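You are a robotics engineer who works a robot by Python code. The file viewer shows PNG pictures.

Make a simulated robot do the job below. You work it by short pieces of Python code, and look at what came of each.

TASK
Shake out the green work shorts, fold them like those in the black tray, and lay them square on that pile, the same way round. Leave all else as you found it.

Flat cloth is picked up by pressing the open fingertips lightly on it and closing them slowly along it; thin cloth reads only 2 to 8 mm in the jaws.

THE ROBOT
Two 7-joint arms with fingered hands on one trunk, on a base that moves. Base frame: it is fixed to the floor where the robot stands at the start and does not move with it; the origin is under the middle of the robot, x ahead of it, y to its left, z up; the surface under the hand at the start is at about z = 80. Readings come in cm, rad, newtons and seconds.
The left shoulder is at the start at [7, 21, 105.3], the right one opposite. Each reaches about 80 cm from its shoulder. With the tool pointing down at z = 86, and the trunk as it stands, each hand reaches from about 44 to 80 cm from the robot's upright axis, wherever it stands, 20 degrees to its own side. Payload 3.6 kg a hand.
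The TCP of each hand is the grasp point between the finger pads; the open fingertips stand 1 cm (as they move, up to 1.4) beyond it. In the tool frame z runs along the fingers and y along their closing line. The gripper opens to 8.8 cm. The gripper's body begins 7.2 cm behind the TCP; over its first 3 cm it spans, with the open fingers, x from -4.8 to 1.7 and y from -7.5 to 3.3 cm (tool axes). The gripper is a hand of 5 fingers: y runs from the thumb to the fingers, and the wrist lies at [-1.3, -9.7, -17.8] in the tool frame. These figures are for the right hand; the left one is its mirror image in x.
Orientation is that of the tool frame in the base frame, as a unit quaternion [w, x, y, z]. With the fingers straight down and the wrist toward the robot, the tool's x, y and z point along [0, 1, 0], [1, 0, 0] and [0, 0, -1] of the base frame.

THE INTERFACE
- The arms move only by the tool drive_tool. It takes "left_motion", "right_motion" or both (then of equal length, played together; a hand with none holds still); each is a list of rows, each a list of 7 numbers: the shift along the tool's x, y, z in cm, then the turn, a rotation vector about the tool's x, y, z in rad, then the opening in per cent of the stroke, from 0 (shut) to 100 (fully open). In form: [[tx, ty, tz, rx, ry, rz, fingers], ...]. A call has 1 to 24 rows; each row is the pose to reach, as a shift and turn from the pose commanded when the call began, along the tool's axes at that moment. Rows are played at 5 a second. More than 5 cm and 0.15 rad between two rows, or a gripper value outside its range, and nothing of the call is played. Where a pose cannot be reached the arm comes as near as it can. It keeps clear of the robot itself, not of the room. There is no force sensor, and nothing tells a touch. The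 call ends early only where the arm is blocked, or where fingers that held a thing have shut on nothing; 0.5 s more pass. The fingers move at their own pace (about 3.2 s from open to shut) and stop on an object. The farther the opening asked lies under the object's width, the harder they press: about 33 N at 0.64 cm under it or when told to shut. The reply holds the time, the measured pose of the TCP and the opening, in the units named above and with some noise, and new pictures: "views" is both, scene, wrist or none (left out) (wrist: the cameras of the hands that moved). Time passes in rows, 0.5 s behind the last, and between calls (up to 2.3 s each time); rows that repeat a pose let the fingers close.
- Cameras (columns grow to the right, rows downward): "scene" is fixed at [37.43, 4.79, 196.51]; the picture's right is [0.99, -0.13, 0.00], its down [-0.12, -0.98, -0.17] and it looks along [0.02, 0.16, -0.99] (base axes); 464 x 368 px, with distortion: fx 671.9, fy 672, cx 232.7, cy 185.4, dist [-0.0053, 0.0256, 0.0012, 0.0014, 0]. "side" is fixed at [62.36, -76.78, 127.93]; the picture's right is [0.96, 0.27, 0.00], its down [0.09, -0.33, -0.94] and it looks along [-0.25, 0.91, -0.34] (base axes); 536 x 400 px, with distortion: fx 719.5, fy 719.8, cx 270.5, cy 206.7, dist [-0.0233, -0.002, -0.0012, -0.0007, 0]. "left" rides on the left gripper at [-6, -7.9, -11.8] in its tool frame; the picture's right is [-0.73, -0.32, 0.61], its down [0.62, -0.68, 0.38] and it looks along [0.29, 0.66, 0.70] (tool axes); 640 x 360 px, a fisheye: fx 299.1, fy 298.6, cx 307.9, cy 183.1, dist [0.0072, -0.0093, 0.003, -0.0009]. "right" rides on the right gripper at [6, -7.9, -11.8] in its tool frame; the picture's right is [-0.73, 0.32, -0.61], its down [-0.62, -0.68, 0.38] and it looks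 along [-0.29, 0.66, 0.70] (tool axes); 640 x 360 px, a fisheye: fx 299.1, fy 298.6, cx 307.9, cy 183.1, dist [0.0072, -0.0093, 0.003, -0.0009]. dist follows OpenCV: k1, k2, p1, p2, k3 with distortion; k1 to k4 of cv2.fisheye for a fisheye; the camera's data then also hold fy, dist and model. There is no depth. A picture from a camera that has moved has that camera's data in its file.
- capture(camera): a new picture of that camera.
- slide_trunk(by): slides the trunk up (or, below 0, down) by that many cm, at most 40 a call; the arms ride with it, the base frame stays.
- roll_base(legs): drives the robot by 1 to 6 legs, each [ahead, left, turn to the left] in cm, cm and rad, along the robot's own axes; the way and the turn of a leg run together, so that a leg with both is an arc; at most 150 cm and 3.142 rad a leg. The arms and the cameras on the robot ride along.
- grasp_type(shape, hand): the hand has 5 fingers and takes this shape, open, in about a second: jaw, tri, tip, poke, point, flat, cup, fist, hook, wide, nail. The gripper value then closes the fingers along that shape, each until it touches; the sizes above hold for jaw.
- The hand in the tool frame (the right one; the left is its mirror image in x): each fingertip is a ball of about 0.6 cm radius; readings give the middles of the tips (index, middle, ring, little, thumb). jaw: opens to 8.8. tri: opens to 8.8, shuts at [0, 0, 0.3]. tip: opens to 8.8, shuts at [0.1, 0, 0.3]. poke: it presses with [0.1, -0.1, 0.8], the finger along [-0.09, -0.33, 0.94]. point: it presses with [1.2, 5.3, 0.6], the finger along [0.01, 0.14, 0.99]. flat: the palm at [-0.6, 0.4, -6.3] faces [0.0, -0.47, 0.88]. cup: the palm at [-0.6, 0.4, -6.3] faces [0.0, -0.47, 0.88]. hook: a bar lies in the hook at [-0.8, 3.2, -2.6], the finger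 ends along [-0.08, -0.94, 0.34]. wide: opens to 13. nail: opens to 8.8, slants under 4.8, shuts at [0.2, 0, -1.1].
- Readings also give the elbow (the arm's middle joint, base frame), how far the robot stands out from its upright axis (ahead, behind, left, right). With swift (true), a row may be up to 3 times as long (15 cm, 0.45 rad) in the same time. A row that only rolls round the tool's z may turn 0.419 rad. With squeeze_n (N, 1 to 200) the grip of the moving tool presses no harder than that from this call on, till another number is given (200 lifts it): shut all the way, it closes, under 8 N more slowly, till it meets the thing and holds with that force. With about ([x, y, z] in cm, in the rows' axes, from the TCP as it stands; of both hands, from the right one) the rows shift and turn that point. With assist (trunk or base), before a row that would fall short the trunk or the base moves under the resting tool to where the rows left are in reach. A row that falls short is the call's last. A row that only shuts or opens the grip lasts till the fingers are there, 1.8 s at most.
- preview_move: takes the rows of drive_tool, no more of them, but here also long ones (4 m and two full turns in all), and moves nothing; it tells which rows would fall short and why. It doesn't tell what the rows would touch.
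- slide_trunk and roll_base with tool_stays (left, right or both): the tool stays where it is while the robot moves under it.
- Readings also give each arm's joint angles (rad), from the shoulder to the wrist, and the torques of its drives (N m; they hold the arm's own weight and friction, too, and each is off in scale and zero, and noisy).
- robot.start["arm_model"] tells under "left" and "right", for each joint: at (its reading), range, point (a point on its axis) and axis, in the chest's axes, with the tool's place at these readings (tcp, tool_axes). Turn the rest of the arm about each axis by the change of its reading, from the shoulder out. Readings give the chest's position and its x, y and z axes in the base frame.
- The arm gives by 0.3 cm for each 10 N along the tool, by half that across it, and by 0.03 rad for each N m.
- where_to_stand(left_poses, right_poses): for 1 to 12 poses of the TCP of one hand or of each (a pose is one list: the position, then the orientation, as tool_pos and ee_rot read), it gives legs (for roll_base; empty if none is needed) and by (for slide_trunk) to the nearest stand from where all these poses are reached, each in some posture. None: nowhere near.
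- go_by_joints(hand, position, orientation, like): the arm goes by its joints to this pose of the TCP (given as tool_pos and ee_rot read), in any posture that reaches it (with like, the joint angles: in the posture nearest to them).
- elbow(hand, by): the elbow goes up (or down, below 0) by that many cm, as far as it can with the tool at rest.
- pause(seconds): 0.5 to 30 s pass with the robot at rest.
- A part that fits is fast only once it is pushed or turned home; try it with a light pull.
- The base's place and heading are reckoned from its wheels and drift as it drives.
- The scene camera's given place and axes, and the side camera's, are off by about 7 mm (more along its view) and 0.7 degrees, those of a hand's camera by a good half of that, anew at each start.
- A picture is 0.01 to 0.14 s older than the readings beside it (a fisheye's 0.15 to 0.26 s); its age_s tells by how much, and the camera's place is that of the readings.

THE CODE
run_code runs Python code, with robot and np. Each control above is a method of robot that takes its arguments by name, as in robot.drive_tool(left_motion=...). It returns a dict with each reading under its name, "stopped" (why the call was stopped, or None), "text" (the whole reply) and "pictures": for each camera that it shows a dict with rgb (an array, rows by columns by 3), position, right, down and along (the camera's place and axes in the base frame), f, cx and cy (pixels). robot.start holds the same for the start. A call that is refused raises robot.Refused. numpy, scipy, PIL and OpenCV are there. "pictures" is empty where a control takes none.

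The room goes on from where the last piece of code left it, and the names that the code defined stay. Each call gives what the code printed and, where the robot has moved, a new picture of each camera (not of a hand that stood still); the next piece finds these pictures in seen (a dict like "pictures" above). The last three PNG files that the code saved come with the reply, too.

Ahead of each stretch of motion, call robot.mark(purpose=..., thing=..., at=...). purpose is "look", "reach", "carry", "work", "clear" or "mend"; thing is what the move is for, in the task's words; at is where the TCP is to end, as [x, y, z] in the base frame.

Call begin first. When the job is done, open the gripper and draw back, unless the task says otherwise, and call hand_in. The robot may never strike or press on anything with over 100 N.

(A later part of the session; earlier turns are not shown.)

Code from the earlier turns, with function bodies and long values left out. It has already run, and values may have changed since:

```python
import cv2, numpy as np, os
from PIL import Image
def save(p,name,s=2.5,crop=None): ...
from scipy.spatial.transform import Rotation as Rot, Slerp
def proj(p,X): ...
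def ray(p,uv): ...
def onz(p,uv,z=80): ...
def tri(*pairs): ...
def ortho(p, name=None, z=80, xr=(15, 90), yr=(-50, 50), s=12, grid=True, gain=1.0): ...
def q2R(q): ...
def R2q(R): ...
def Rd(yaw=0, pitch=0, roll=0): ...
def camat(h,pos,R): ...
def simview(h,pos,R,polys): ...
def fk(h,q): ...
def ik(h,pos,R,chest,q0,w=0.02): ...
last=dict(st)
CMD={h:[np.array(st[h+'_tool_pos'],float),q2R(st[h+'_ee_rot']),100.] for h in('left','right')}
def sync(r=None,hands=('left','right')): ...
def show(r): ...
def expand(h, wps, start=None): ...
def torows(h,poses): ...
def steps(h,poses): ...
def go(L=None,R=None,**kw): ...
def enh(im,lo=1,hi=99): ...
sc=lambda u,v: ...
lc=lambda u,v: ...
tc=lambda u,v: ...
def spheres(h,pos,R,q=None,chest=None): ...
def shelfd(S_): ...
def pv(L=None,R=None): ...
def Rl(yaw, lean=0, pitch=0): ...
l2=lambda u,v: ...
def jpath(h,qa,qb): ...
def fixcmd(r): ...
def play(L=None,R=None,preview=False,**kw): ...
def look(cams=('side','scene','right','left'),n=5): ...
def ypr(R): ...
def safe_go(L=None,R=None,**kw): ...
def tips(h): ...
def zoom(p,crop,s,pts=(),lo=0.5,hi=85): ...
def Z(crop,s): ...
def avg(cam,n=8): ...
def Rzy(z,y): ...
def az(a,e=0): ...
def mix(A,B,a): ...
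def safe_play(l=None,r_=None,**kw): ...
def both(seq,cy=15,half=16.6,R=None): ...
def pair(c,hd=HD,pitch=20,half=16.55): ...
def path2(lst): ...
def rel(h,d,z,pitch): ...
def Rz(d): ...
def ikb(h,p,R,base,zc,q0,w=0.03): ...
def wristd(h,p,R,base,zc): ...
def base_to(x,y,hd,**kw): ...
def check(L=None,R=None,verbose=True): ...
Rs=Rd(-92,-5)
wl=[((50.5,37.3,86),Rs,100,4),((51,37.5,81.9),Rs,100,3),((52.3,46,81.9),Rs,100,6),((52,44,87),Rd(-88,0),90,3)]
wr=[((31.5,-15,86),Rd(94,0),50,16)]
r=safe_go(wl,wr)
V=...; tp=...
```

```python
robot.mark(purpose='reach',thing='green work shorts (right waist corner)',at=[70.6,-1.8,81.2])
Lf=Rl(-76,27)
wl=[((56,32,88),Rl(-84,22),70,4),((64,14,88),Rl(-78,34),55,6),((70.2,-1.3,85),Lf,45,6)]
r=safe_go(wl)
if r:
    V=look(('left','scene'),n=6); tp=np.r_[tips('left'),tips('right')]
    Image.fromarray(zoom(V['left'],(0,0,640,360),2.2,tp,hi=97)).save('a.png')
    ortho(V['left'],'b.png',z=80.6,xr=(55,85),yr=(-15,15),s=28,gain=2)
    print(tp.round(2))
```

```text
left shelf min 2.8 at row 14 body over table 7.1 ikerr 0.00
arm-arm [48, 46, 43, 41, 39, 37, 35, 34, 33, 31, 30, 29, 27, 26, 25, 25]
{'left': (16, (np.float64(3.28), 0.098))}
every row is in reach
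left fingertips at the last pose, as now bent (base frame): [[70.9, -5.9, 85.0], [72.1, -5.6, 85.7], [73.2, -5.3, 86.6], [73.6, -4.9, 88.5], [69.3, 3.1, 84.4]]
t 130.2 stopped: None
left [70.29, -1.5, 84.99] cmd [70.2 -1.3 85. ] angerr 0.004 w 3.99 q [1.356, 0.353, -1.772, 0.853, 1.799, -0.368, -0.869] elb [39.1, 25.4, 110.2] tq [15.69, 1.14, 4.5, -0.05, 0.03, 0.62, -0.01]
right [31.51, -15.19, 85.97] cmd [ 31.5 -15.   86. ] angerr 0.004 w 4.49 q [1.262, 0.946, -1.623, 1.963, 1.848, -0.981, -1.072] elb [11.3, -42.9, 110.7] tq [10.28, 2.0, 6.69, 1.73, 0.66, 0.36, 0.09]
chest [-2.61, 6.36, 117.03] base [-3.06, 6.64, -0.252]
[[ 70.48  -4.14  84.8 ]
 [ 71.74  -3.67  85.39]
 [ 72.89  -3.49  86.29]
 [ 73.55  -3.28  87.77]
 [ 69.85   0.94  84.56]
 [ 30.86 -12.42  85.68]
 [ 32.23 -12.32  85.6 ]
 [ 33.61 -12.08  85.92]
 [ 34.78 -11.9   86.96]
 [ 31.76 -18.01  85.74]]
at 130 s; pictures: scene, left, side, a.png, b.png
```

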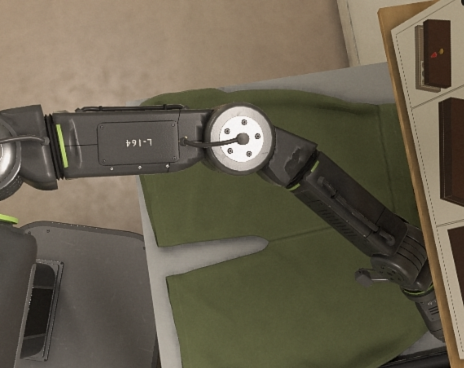

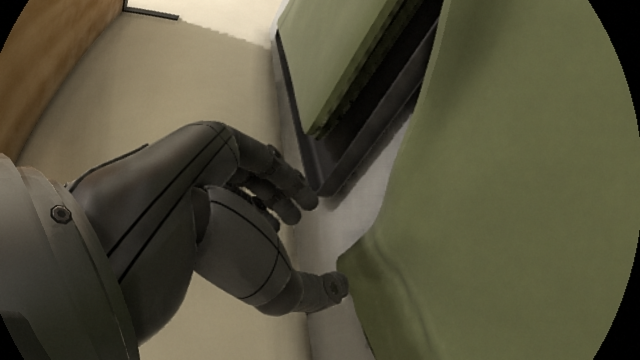

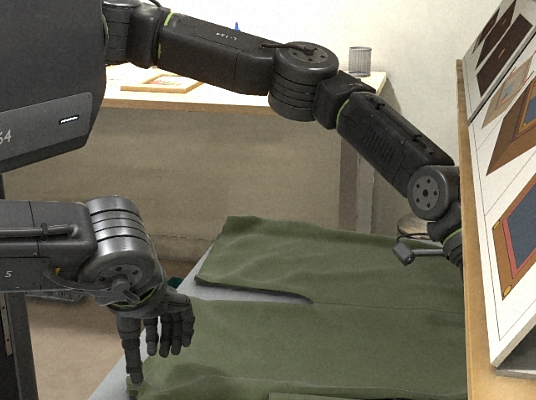

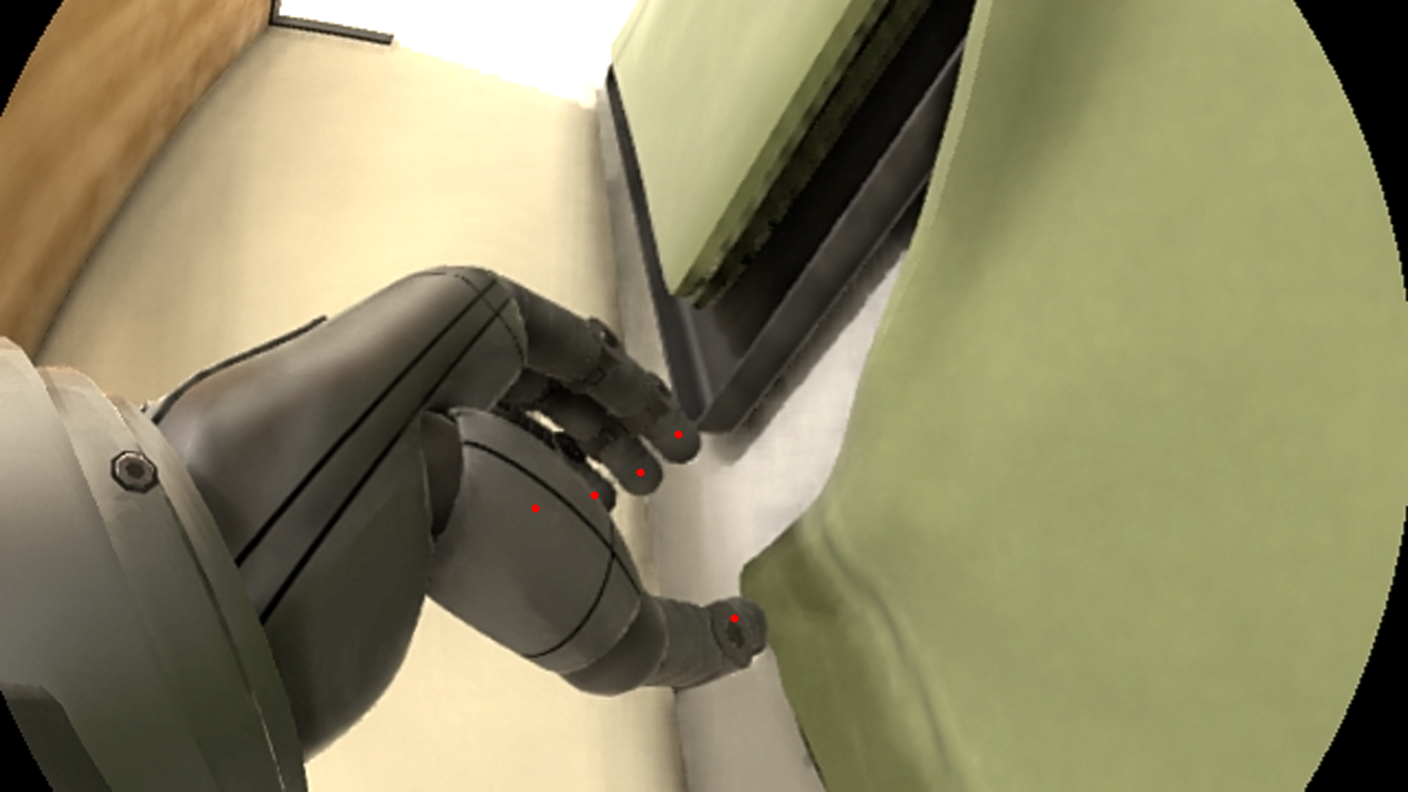

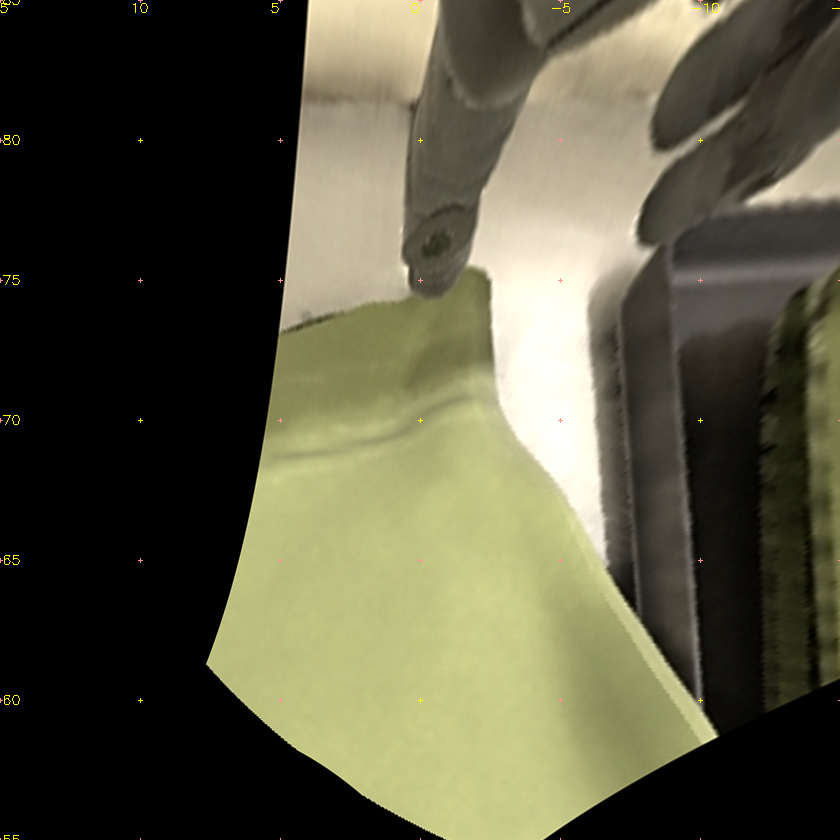

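```python
Lf=Rl(-84,27,-2)
tl=np.array(last['left_fingertips']); print((tl@Lf.T).round(2))
Rn=Rd(94,2); tr=np.array(last['right_fingertips']); print((tr@Rn.T).round(2))
pl=np.array([71.0,-1.8,81.15]); pr=np.array([31.6,-14.0,81.05])
yl=Lf[:,1].copy(); yl[2]=0; yr=Rn[:,1].copy(); yr[2]=0
robot.mark(purpose='reach',thing='green work shorts (pinch the right side seam at waist and hem)',at=pr.tolist())
wl=[(pl+[0,0,1.5],Lf,45,3),(pl,Lf,45,3),(pl-1.7*yl,Lf,0,9),(None,None,0,5)]
wr=[(pr+[0,0,1.5],Rn,50,3),(pr,Rn,50,3),(pr+1.9*yr,Rn,0,9),(None,None,0,5)]
r=safe_go(wl,wr)
if r:
    V=look(('left','right'),n=4); tp=np.r_[tips('left'),tips('right')]; print(tp.round(2))
    Image.fromarray(zoom(V['left'],(160,60,560,360),3,tp,hi=97)).save('a.png')
    Image.fromarray(zoom(V['right'],(100,60,500,360),3,tp,hi=97)).save('b.png')
```

```text
[[-0.09 -2.61 -0.43]
 [ 1.21 -2.34  0.18]
 [ 2.37 -2.37  1.08]
 [ 3.06 -2.37  2.56]
 [-0.18  2.5  -0.21]]
[[-0.67  2.78 -0.18]
 [ 0.71  2.89 -0.26]
 [ 2.09  3.11  0.06]
 [ 3.26  3.27  1.11]
 [ 0.26 -2.81 -0.34]]
left shelf min 3.6 at row 1 body over table 2.8 ikerr 0.00
right shelf min 23.8 at row 1 body over table 3.2 ikerr 0.00
arm-arm [25, 25, 26, 26, 26, 26, 26, 26, 26, 26, 25, 25, 25, 25, 25, 25, 25, 25, 25, 25]
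{'left': (20, (np.float64(0.84), 0.048)), 'right': (20, (np.float64(1.2), 0.012))}
every row is in reach
left fingertips at the last pose, as now bent (base frame): [[70.8, -2.8, 80.7], [72.0, -2.6, 81.4], [73.2, -2.6, 82.3], [73.9, -2.6, 83.7], [70.6, 2.4, 81.0]]
right fingertips at the last pose, as now bent (base frame): [[30.8, -9.4, 80.8], [32.2, -9.3, 80.8], [33.6, -9.1, 81.1], [34.8, -8.9, 82.2], [31.7, -15.0, 80.6]]
t 134.8 stopped: None
left [70.82, -0.24, 81.35] cmd [70.81 -0.11 81.15] angerr 0.004 w 0.0 q [1.232, 0.227, -1.546, 0.536, 1.934, -0.553, -1.363] elb [38.0, 21.8, 107.0] tq [13.47, 1.37, 1.98, -0.4, -0.1, 0.2, -0.09]
right [31.51, -12.24, 81.18] cmd [ 31.47 -12.11  81.05] angerr 0.006 w 0.34 q [1.145, 0.855, -1.639, 1.887, 1.792, -0.88, -1.101] elb [12.7, -41.3, 107.6] tq [8.84, 2.72, 4.5, 1.39, 0.37, -0.19, 0.07]
chest [-2.76, 6.42, 117.04] base [-3.06, 6.64, -0.252]
[[ 70.65  -1.44  80.65]
 [ 72.    -0.53  81.76]
 [ 72.9   -0.11  82.39]
 [ 73.46  -0.1   83.88]
 [ 70.6   -0.67  81.55]
 [ 30.82 -11.17  80.74]
 [ 32.24 -11.52  80.85]
 [ 33.81 -11.77  81.18]
 [ 35.11 -11.67  82.24]
 [ 31.23 -11.93  81.56]]
at 135 s; pictures: scene, right, left, side, a.png, b.png
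```

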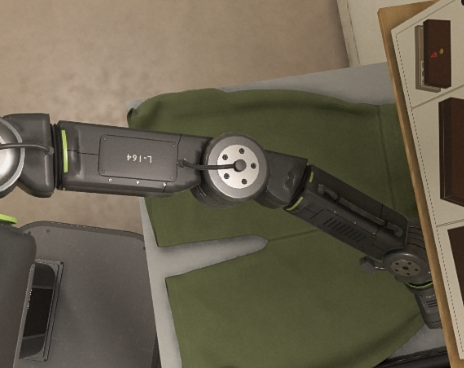

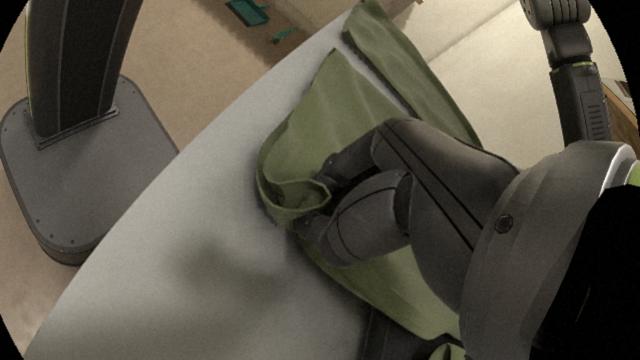

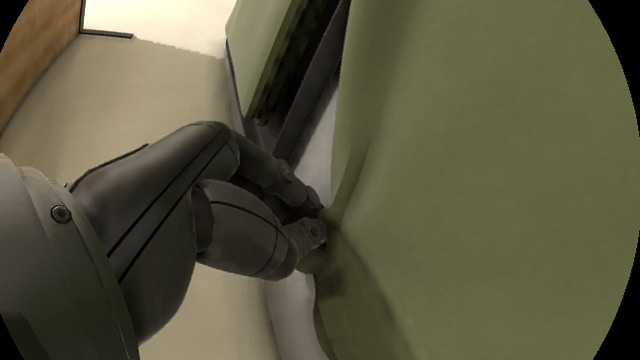

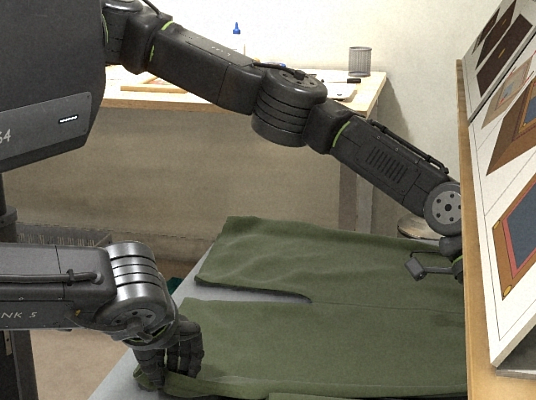

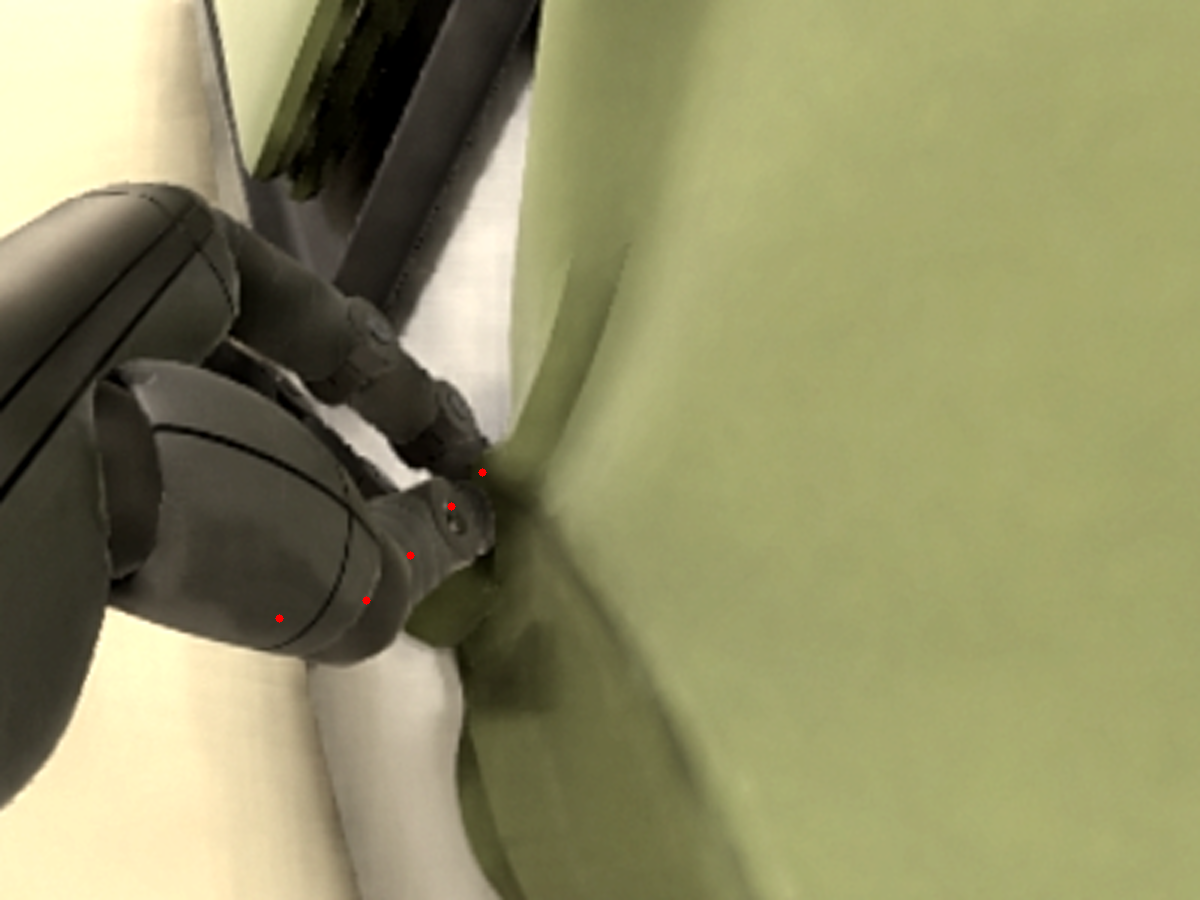

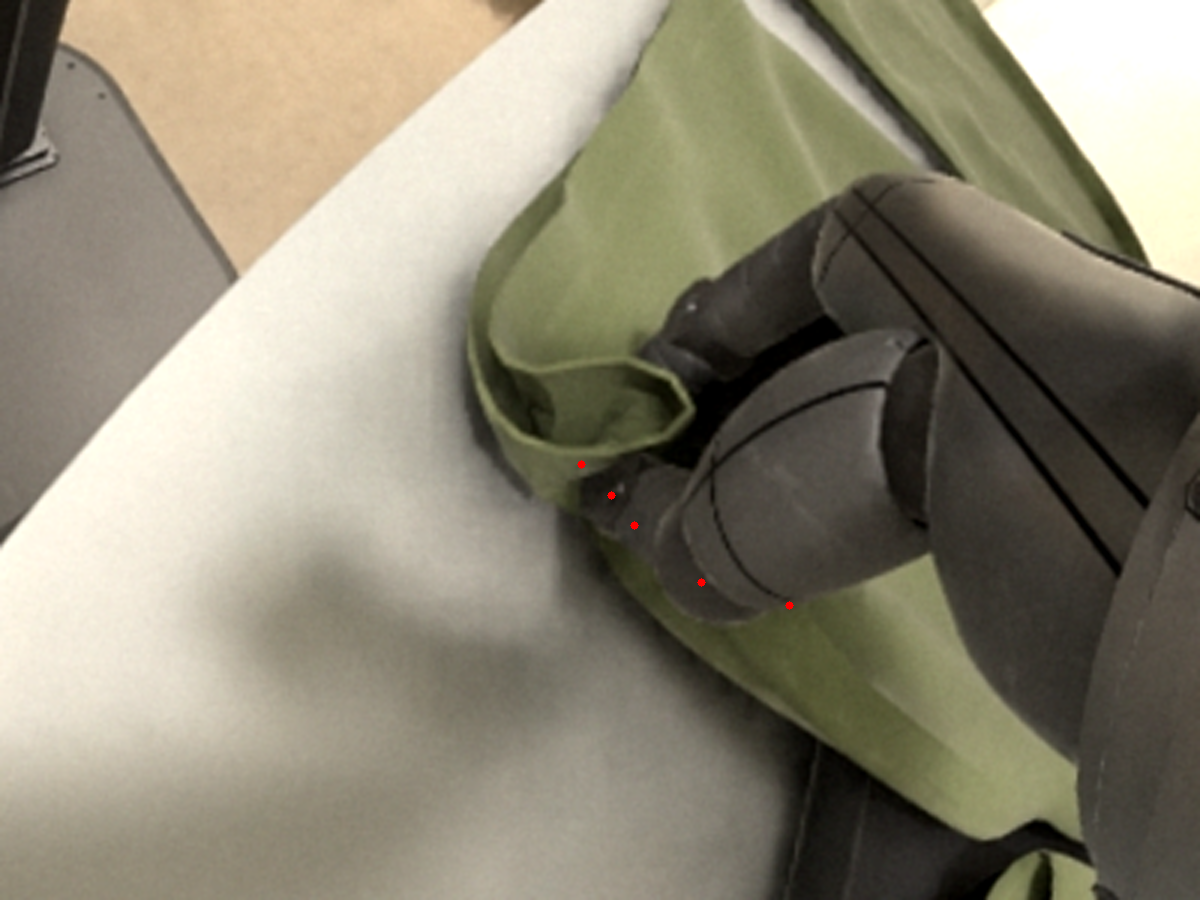

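```python
O=np.array([44.4,13.85,0]); U=az(5); Vv=az(95)
def uv(p): d=np.array(p)-O; return d@U,d@Vv
ul,vl=uv(CMD['left'][0]); ur,vr=uv(CMD['right'][0]); print(ul,vl,ur,vr)
def foldpose(th,endl=16.2,endr=25.0):
    t=np.radians(th); a=th/180; s=np.sin(t)
    Rl_=-vl+(endl+vl)*a; Rr_=-vr+(endr+vr)*a
    pL=O+U*ul+Vv*(-Rl_*np.cos(t)); pL[2]=81.3+0.8*Rl_*s+1.6*a
    pR=O+U*ur+Vv*(-Rr_*np.cos(t)); pR[2]=81.2+0.97*Rr_*s+1.8*a
    return (pL,Rl(-84,27+38*s,-2),0),(pR,Rd(94,2+14*s-6*a),0)
ths=np.linspace(7.5,180,24); F=[foldpose(t) for t in ths]
check([f[0] for f in F],[f[1] for f in F]); play([f[0] for f in F],[f[1] for f in F],preview=True)
print([round(np.linalg.norm(f[0][0]-f[1][0]),1) for f in F])
```

```text
25.097590715704015 -16.20942360944546 -15.145440198781245 -24.72987546626967
left shelf min 3.0 at row 21 body over table 4.6 ikerr 0.00
right shelf min 23.2 at row 3 body over table 4.7 ikerr 6.68
arm-arm [25, 24, 23, 22, 21, 20, 19, 18, 18, 17, 16, 14, 12, 10, 8, 7, 7, 6, 6, 5, 4, 4, 5, 6]
{'left': (24, (np.float64(2.12), 0.087)), 'right': (24, (np.float64(3.36), 0.036))}
right hand would fall short: row 20, 21, 22, 23, 24 (row 20: joint 2 at its end (1 is at the shoulder); short by 2.5 cm and 0.017 rad; no clear posture reaches the last pose from here; it does with the base 0.0 cm ahead and 10.0 to the left; with assist the robot looks for a place from which the rows are in reach)
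left fingertips at the last pose, as now bent (base frame): [[67.8, 30.9, 82.2], [68.7, 31.7, 82.9], [70.1, 32.2, 84.0], [70.7, 32.3, 85.4], [67.7, 31.7, 83.0]]
right fingertips at the last pose, as now bent (base frame): [[26.4, 38.4, 82.5], [27.8, 38.1, 82.6], [29.4, 37.8, 83.0], [30.7, 38.0, 84.0], [26.9, 37.8, 83.3]]
[np.float64(41.1), np.float64(41.2), np.float64(41.2), np.float64(41.3), np.float64(41.4), np.float64(41.4), np.float64(41.5), np.float64(41.6), np.float64(41.7), np.float64(41.7), np.float64(41.7), np.float64(41.8), np.float64(41.8), np.float64(41.7), np.float64(41.7), np.float64(41.6), np.float64(41.6), np.float64(41.5), np.float64(41.4), np.float64(41.3), np.float64(41.3), np.float64(41.2), np.float64(41.2), np.float64(41.2)]
at 135 s; pictures: scene, side
```

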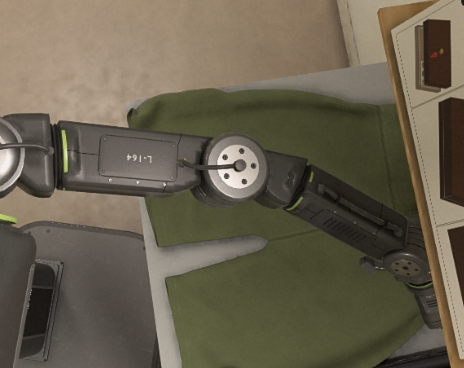

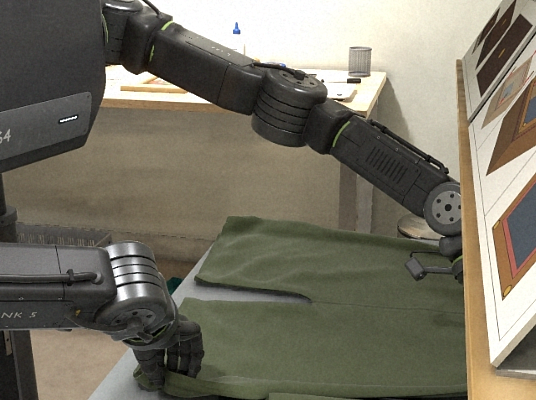

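```python
robot.mark(purpose='work',thing='green work shorts (fold lengthwise)',at=foldpose(180)[1][0].tolist())
F=[foldpose(t) for t in (5,11,18,25)]
r=safe_play([f[0] for f in F],[f[1] for f in F])
V=look(('left','right'),n=4); tp=np.r_[tips('left'),tips('right')]
Image.fromarray(zoom(V['left'],(160,60,560,360),3,tp,hi=97)).save('a.png')
```

```text
left shelf min 3.4 at row 4 body over table 4.1 ikerr 0.00
right shelf min 23.2 at row 4 body over table 5.5 ikerr 0.00
arm-arm [25, 24, 24, 23]
{'left': (4, (np.float64(1.7), 0.078)), 'right': (4, (np.float64(3.01), 0.025))}
every row is in reach
left fingertips at the last pose, as now bent (base frame): [[70.7, 0.1, 86.2], [71.4, 0.9, 87.2], [72.4, 1.5, 88.6], [72.6, 1.6, 90.1], [70.4, 0.9, 87.0]]
right fingertips at the last pose, as now bent (base frame): [[30.6, -8.8, 91.3], [32.0, -9.1, 91.4], [33.5, -9.5, 91.6], [34.8, -9.4, 92.6], [31.0, -9.5, 91.9]]
t 136.7 stopped: None
left [70.71, 1.31, 87.08] cmd [70.68  1.4  87.  ] angerr 0.002 w 0.0 q [1.445, 0.489, -1.918, 1.124, 1.079, -0.213, -0.321] elb [39.3, 29.6, 112.3] tq [15.85, 1.27, 5.66, -0.76, -0.21, 0.46, 0.0]
right [31.31, -10.04, 91.62] cmd [31.27 -9.83 91.6 ] angerr 0.006 w 0.09 q [1.314, 0.904, -1.552, 2.047, 1.955, -0.963, -0.972] elb [12.8, -42.4, 111.5] tq [10.18, 2.16, 6.24, 1.85, 0.86, 0.18, 0.11]
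chest [-2.59, 6.37, 116.78] base [-3.06, 6.64, -0.252]
at 137 s; pictures: scene, right, left, side, a.png
```

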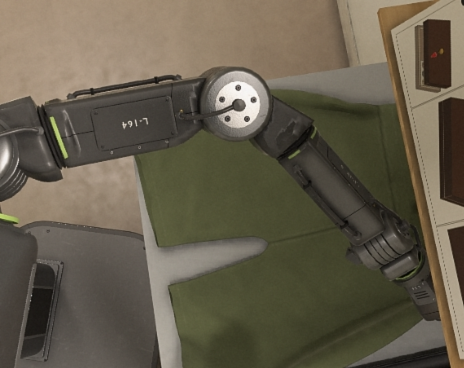

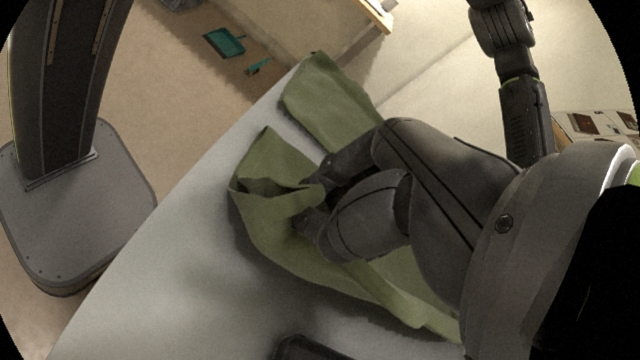

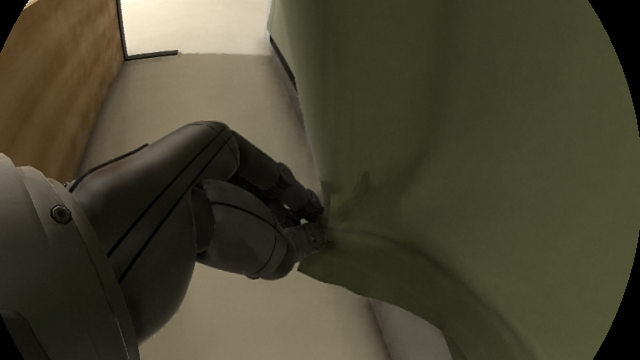

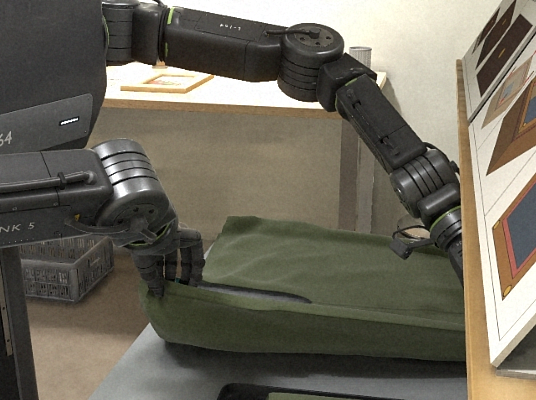

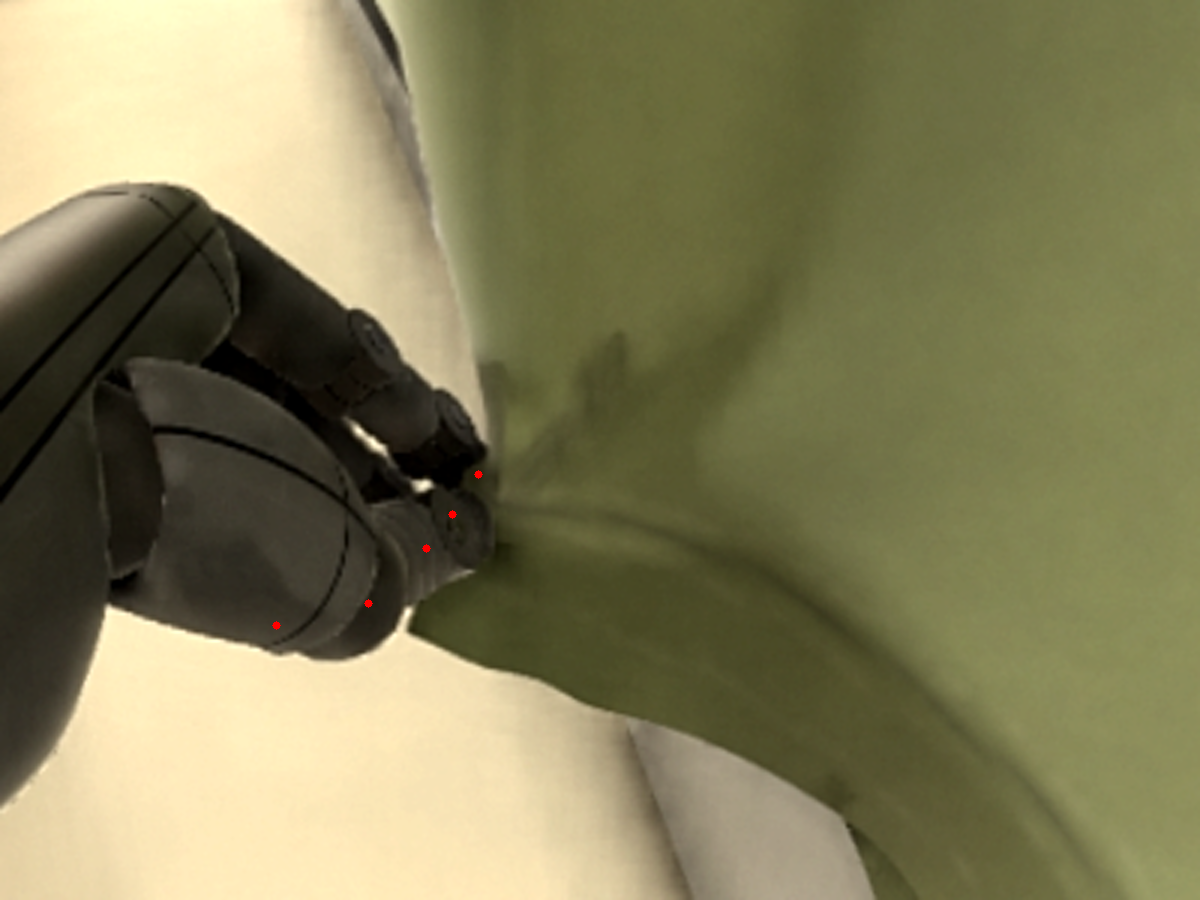

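```python
F=[foldpose(t) for t in np.linspace(33,92,9)]
r=safe_play([f[0] for f in F],[f[1] for f in F])
if r:
    keep={h:[CMD[h][0].copy(),CMD[h][1].copy(),0] for h in CMD}
    r=base_to(-3,19,-7,tool_stays='both'); print(r['text'][-400:])
    V=look(n=4)
    Image.fromarray(zoom(V['side'],(100,100,480,400),3.4,hi=92)).save('a.png')
```

```text
left shelf min 3.2 at row 1 body over table 9.7 ikerr 0.00
right shelf min 23.2 at row 1 body over table 17.2 ikerr 0.00
arm-arm [21, 20, 19, 19, 18, 18, 17, 15, 13]
{'left': (9, (np.float64(2.09), 0.081)), 'right': (9, (np.float64(3.45), 0.025))}
every row is in reach
left fingertips at the last pose, as now bent (base frame): [[69.7, 15.4, 94.4], [70.1, 16.2, 95.8], [70.3, 16.8, 97.2], [69.9, 16.9, 98.7], [69.3, 16.2, 95.1]]
right fingertips at the last pose, as now bent (base frame): [[28.3, 14.5, 106.0], [29.7, 14.1, 106.1], [31.6, 13.6, 106.3], [32.8, 13.7, 107.3], [28.9, 13.7, 106.5]]
t 139.5 stopped: None
left [69.2, 16.6, 95.18] cmd [69.35 16.6  95.07] angerr 0.002 w 0.0 q [1.131, 1.035, -1.396, 1.614, 0.271, -0.216, -0.113] elb [31.5, 45.0, 109.6] tq [11.73, 3.92, 6.38, -0.28, -0.24, -0.05, -0.16]
right [29.22, 13.3, 106.19] cmd [ 29.24  13.39 106.23] angerr 0.006 w 0.08 q [1.658, 0.281, -1.497, 2.033, 1.845, -0.763, -0.206] elb [26.2, -28.7, 119.7] tq [11.25, -0.56, 7.58, 0.4, 0.9, 0.89, 0.19]
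chest [-2.6, 6.52, 116.86] base [-3.06, 6.64, -0.252]
t 142.8 stopped: None
left [69.29, 16.34, 95.14] cmd [69.29 16.34 95.14] angerr 0.000 w 0.0 q [1.192, 0.52, -1.414, 1.388, 0.26, -0.387, -0.162] elb [34.4, 48.1, 106.91] tq [14.58, 1.69, 6.29, 0.64, -0.5, 0.0, -0.14]
right [29.24, 13.12, 106.23] cmd [ 29.24  13.12 106.23] angerr 0.000 w 0.08 q [1.587, 0.866, -1.412, 2.286, 2.028, -0.885, -0.447] elb [20.7, -27.1, 117.7] tq [9.95, 0.18, 6.88, 0.59, 1.27, 0.47, 0.15]
chest [-2.46, 18.66, 116.85] base [-2.68, 18.71, -0.125]
7, 0.866, -1.412, 2.286, 2.028, -0.885, -0.447]
right_joint torques: [9.95, 0.18, 6.88, 0.59, 1.27, 0.47, 0.15]
right_elbow: [20.7, -27.1, 117.7]
trunk travel left (down, up): [-70.4, 23.6]
robot x, y, heading: [-2.68, 18.71, -0.125]
stands out: [74.0, 27.0, 41.0, 49.0]
chest position: [-2.46, 18.66, 116.85]
chest axes: [[0.9921, -0.1251, -0.0033], [0.1251, 0.9921, 0.0005], [0.0033, -0.0009, 1.0]]
at 143 s; pictures: scene, right, left, side, a.png
```

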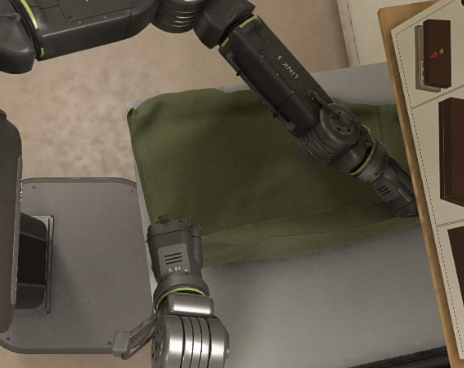

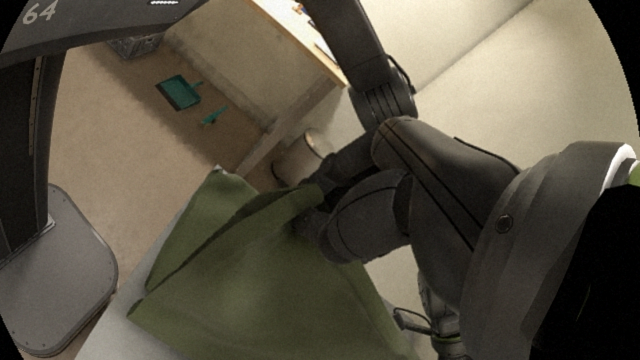

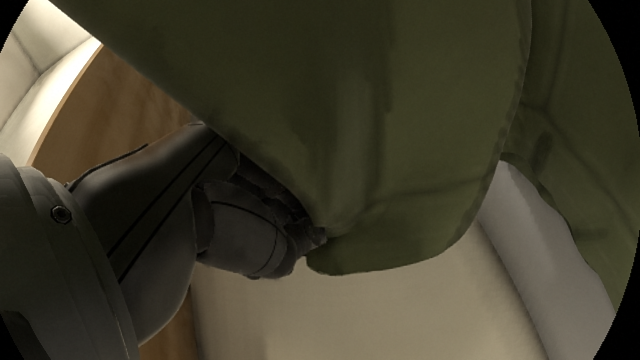

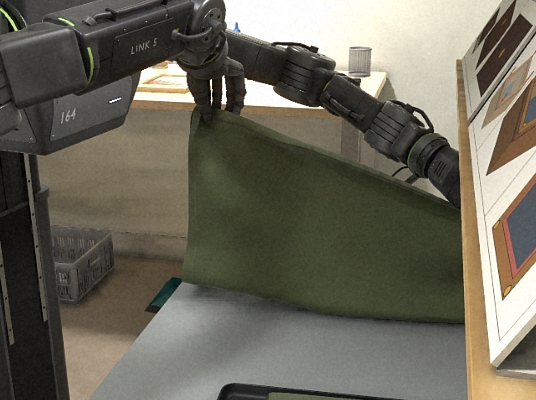

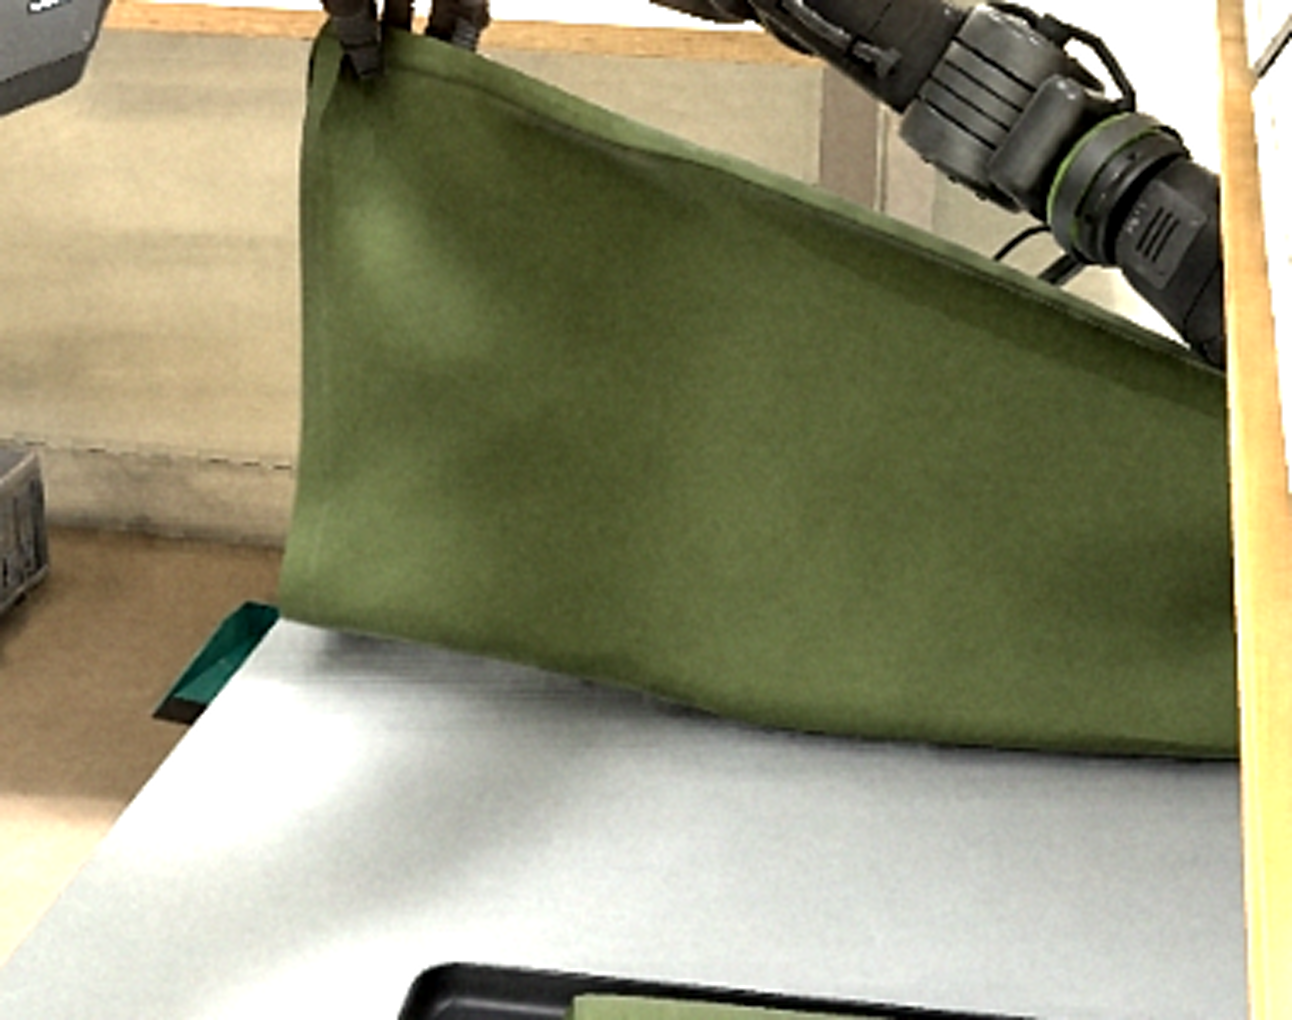

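```python
ul-=0.3; ur+=0.2
F=[foldpose(t,18.0,26.0) for t in np.linspace(99,168,11)]
r=safe_play([f[0] for f in F],[f[1] for f in F])
if r:
    V=look(n=4); tp=np.r_[tips('left'),tips('right')]
    Image.fromarray(zoom(V['side'],(100,150,480,400),3.4,hi=92)).save('a.png')
    Image.fromarray(zoom(V['left'],(0,0,640,360),2,hi=97)).save('b.png')
    ortho(V['scene'],'c.png',z=81.5,xr=(15,80),yr=(-5,50),s=16,gain=1.7)
```

```text
left shelf min 2.7 at row 9 body over table 7.3 ikerr 0.00
right shelf min 22.6 at row 9 body over table 10.1 ikerr 0.00
arm-arm [16, 15, 14, 13, 12, 11, 12, 12, 12, 11, 10]
{'left': (11, (np.float64(2.47), 0.077)), 'right': (11, (np.float64(3.41), 0.032))}
every row is in reach
left fingertips at the last pose, as now bent (base frame): [[67.5, 32.3, 85.0], [68.5, 33.2, 86.0], [69.5, 33.8, 87.1], [69.9, 33.8, 88.6], [67.5, 33.0, 85.7]]
right fingertips at the last pose, as now bent (base frame): [[26.4, 39.0, 87.6], [27.8, 38.6, 87.8], [29.6, 38.2, 88.0], [30.8, 38.5, 89.1], [26.9, 38.3, 88.3]]
t 147.1 stopped: None
left [67.64, 33.46, 85.71] cmd [67.58 33.43 85.77] angerr 0.005 w 0.0 q [1.744, 0.548, -2.574, 1.178, 0.635, 0.305, 0.457] elb [35.4, 49.9, 119.1] tq [14.28, -0.96, 3.31, -3.17, 0.23, 0.15, -0.03]
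right [27.32, 37.9, 88.04] cmd [27.3  37.8  88.11] angerr 0.007 w 0.08 q [1.344, -0.11, -1.735, 1.74, 1.223, -0.852, 0.159] elb [31.3, -0.5, 109.6] tq [10.99, -1.2, 7.48, 1.52, 0.29, 0.62, 0.05]
chest [-2.44, 18.88, 116.81] base [-2.68, 18.7, -0.125]
at 148 s; pictures: scene, right, left, side, a.png, b.png, c.png
```

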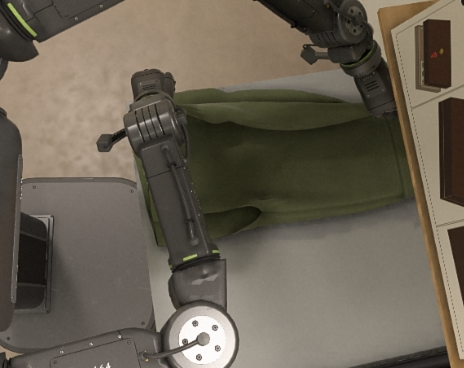

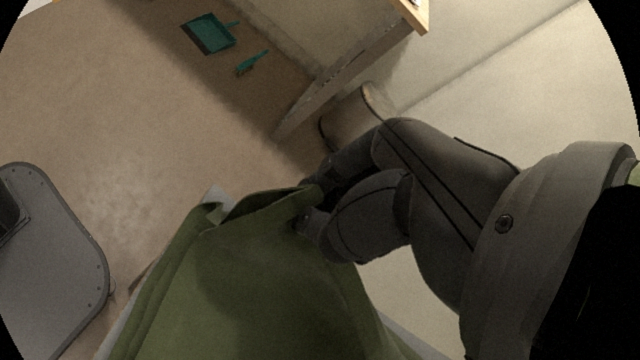

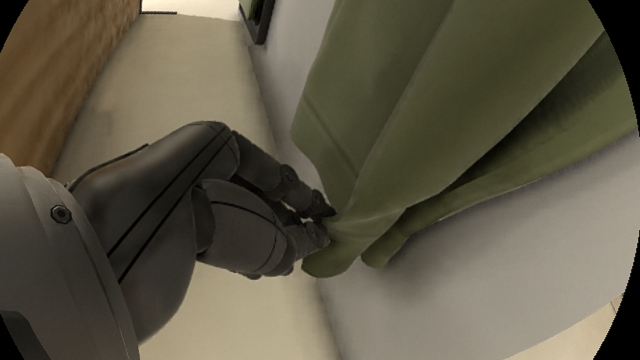

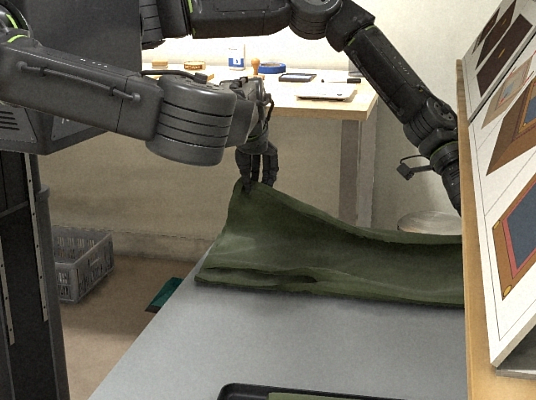

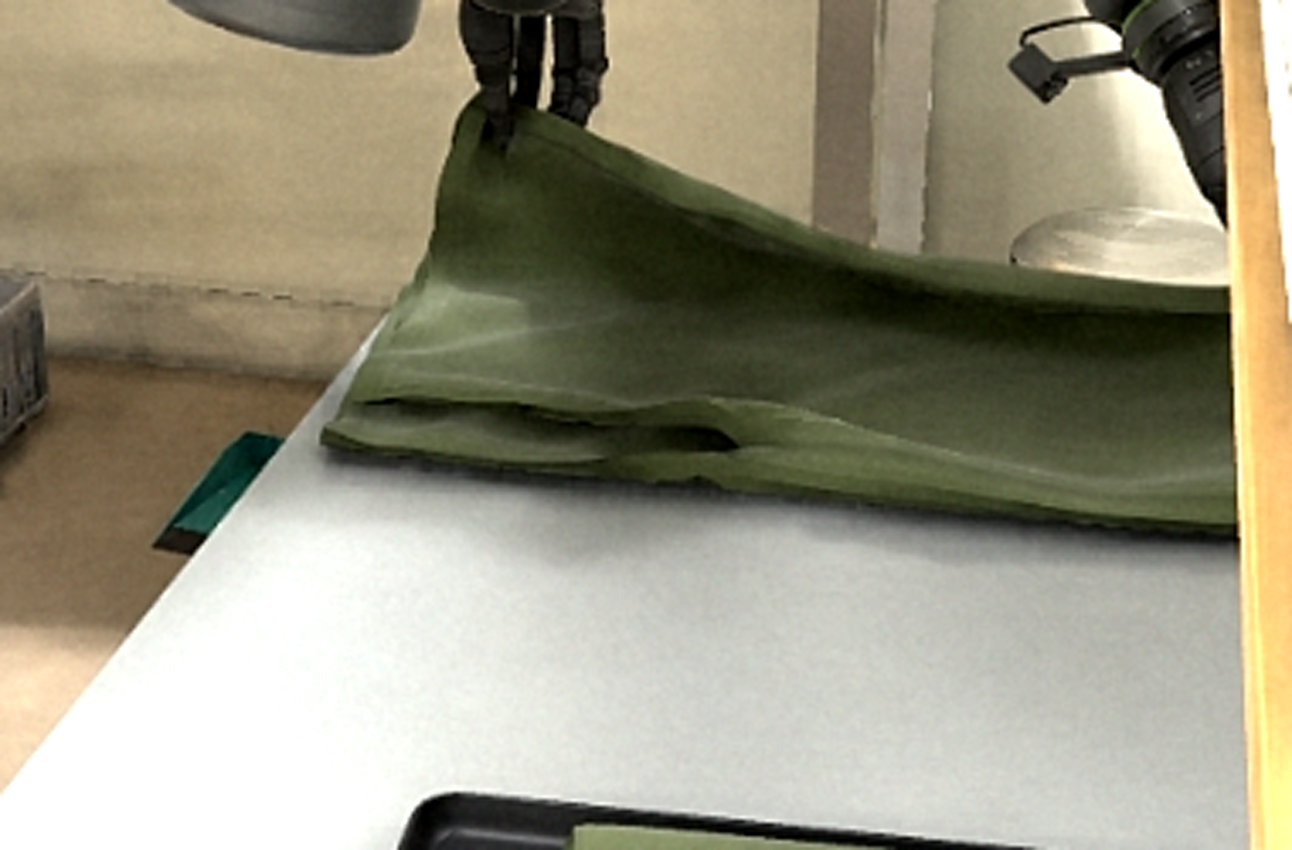

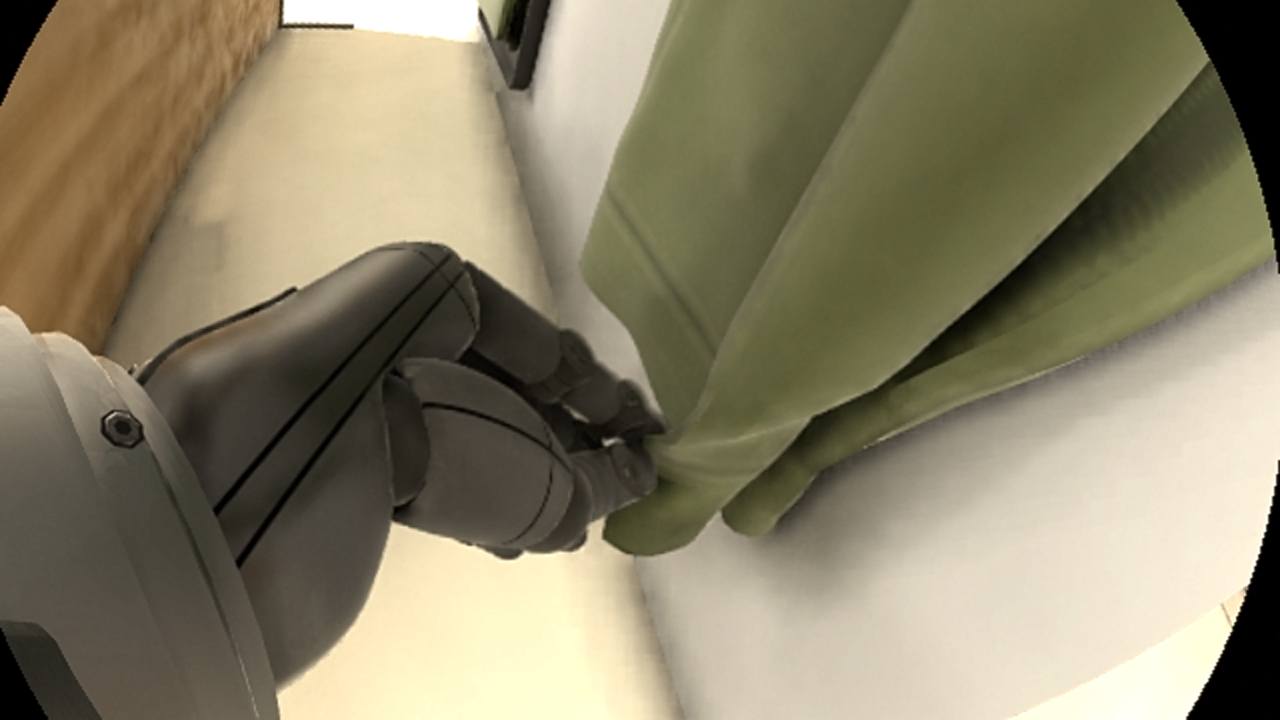

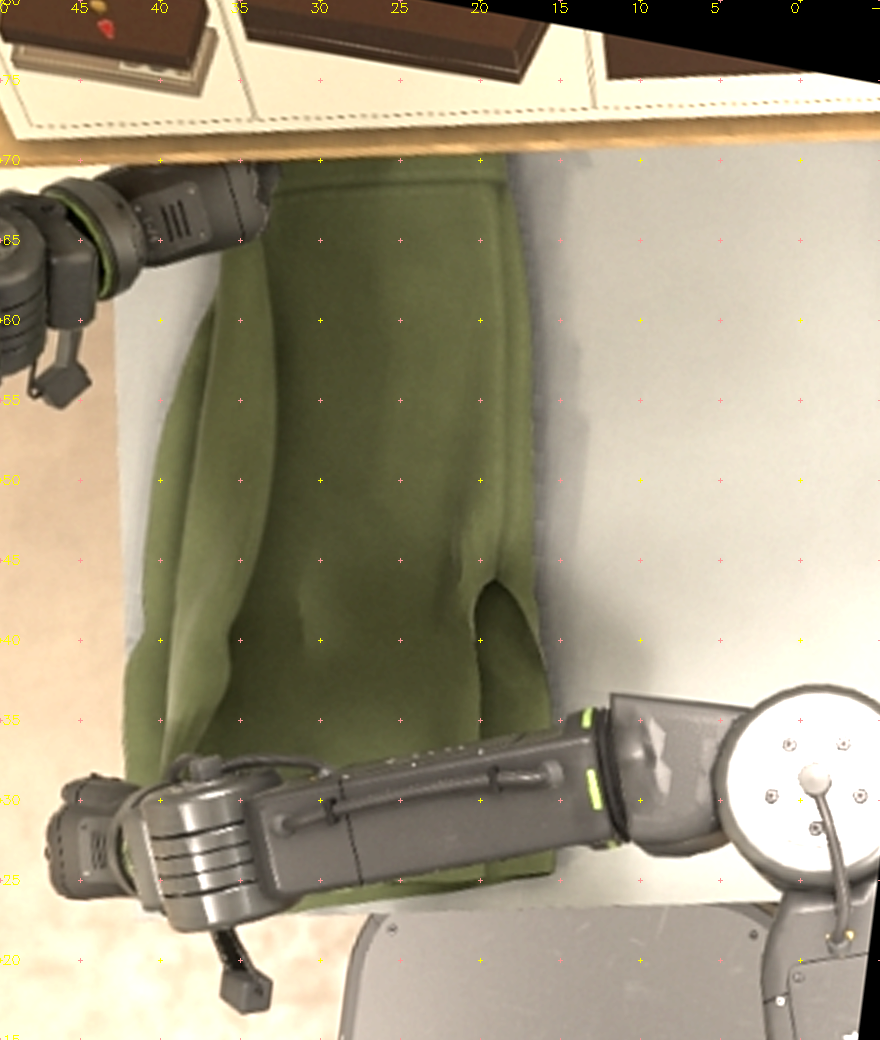

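```python
def fl(v,z,lean=None,du=0):
    p=O+U*(ul+du)+Vv*v; p[2]=z
    lean=27+min(38,max(0,(z-81.5))*4.0) if lean is None else lean
    return p,Rl(-84,lean,-2)
def fr(v,z,pitch,du=0):
    p=O+U*(ur+du)+Vv*v; p[2]=z; return p,Rd(94,pitch)
robot.mark(purpose='mend',thing='green work shorts (top half pulled too far; lay it again)',at=fr(25,83.5,0)[0].tolist())
wl=[(*fl(12,90),0,4),(*fl(6,94),0,4),(*fl(1.8,94.6),0,3),(*fl(2.2,94.0),0,2),(*fl(7.2,90.6),0,5)]
wr=[(*fr(19,97,8),0,4),(*fr(9,105,18),0,4),(*fr(2.6,105.2,20),0,3),(*fr(3.4,103.2,20),0,2),(*fr(11,96.6,18),0,5)]
r=safe_go(wl,wr)
if r:
    V=look(n=4); tp=np.r_[tips('left'),tips('right')]
    Image.fromarray(zoom(V['side'],(100,100,480,400),3.4,hi=92)).save('a.png')
    Image.fromarray(zoom(V['left'],(0,0,640,360),2,hi=97)).save('b.png')
    ortho(V['scene'],'c.png',z=81.5,xr=(15,80),yr=(-5,50),s=16,gain=1.7)
```

```text
left shelf min 3.9 at row 1 body over table 7.9 ikerr 0.00
right shelf min 23.2 at row 2 body over table 12.4 ikerr 0.00
arm-arm [12, 13, 11, 10, 11, 12, 13, 14, 15, 16, 16, 16, 16, 15, 15, 14, 14, 13]
{'left': (18, (np.float64(1.8), 0.114)), 'right': (18, (np.float64(3.2), 0.044))}
every row is in reach
left fingertips at the last pose, as now bent (base frame): [[68.7, 22.1, 89.5], [69.3, 22.9, 91.2], [69.6, 23.5, 92.6], [69.2, 23.5, 94.2], [68.4, 23.0, 90.3]]
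right fingertips at the last pose, as now bent (base frame): [[27.6, 24.8, 96.5], [29.1, 24.3, 96.5], [30.8, 23.8, 96.6], [32.1, 23.9, 97.7], [28.2, 24.0, 97.0]]
t 152.0 stopped: None
left [68.55, 23.17, 90.61] cmd [68.48 23.18 90.6 ] angerr 0.003 w 0.0 q [1.147, 0.672, -1.484, 1.417, 0.089, -0.253, 0.033] elb [32.3, 52.5, 106.5] tq [13.08, 2.5, 5.77, 1.16, -0.19, 0.3, -0.06]
right [28.51, 23.63, 96.58] cmd [28.55 23.51 96.6 ] angerr 0.004 w 0.08 q [1.203, 0.546, -1.426, 2.213, 1.454, -0.771, -0.208] elb [25.6, -19.6, 107.3] tq [11.33, -0.29, 6.43, 2.11, 0.45, 0.73, 0.11]
chest [-2.46, 18.8, 116.85] base [-2.68, 18.7, -0.125]
at 153 s; pictures: scene, right, left, side, a.png, b.png, c.png
```

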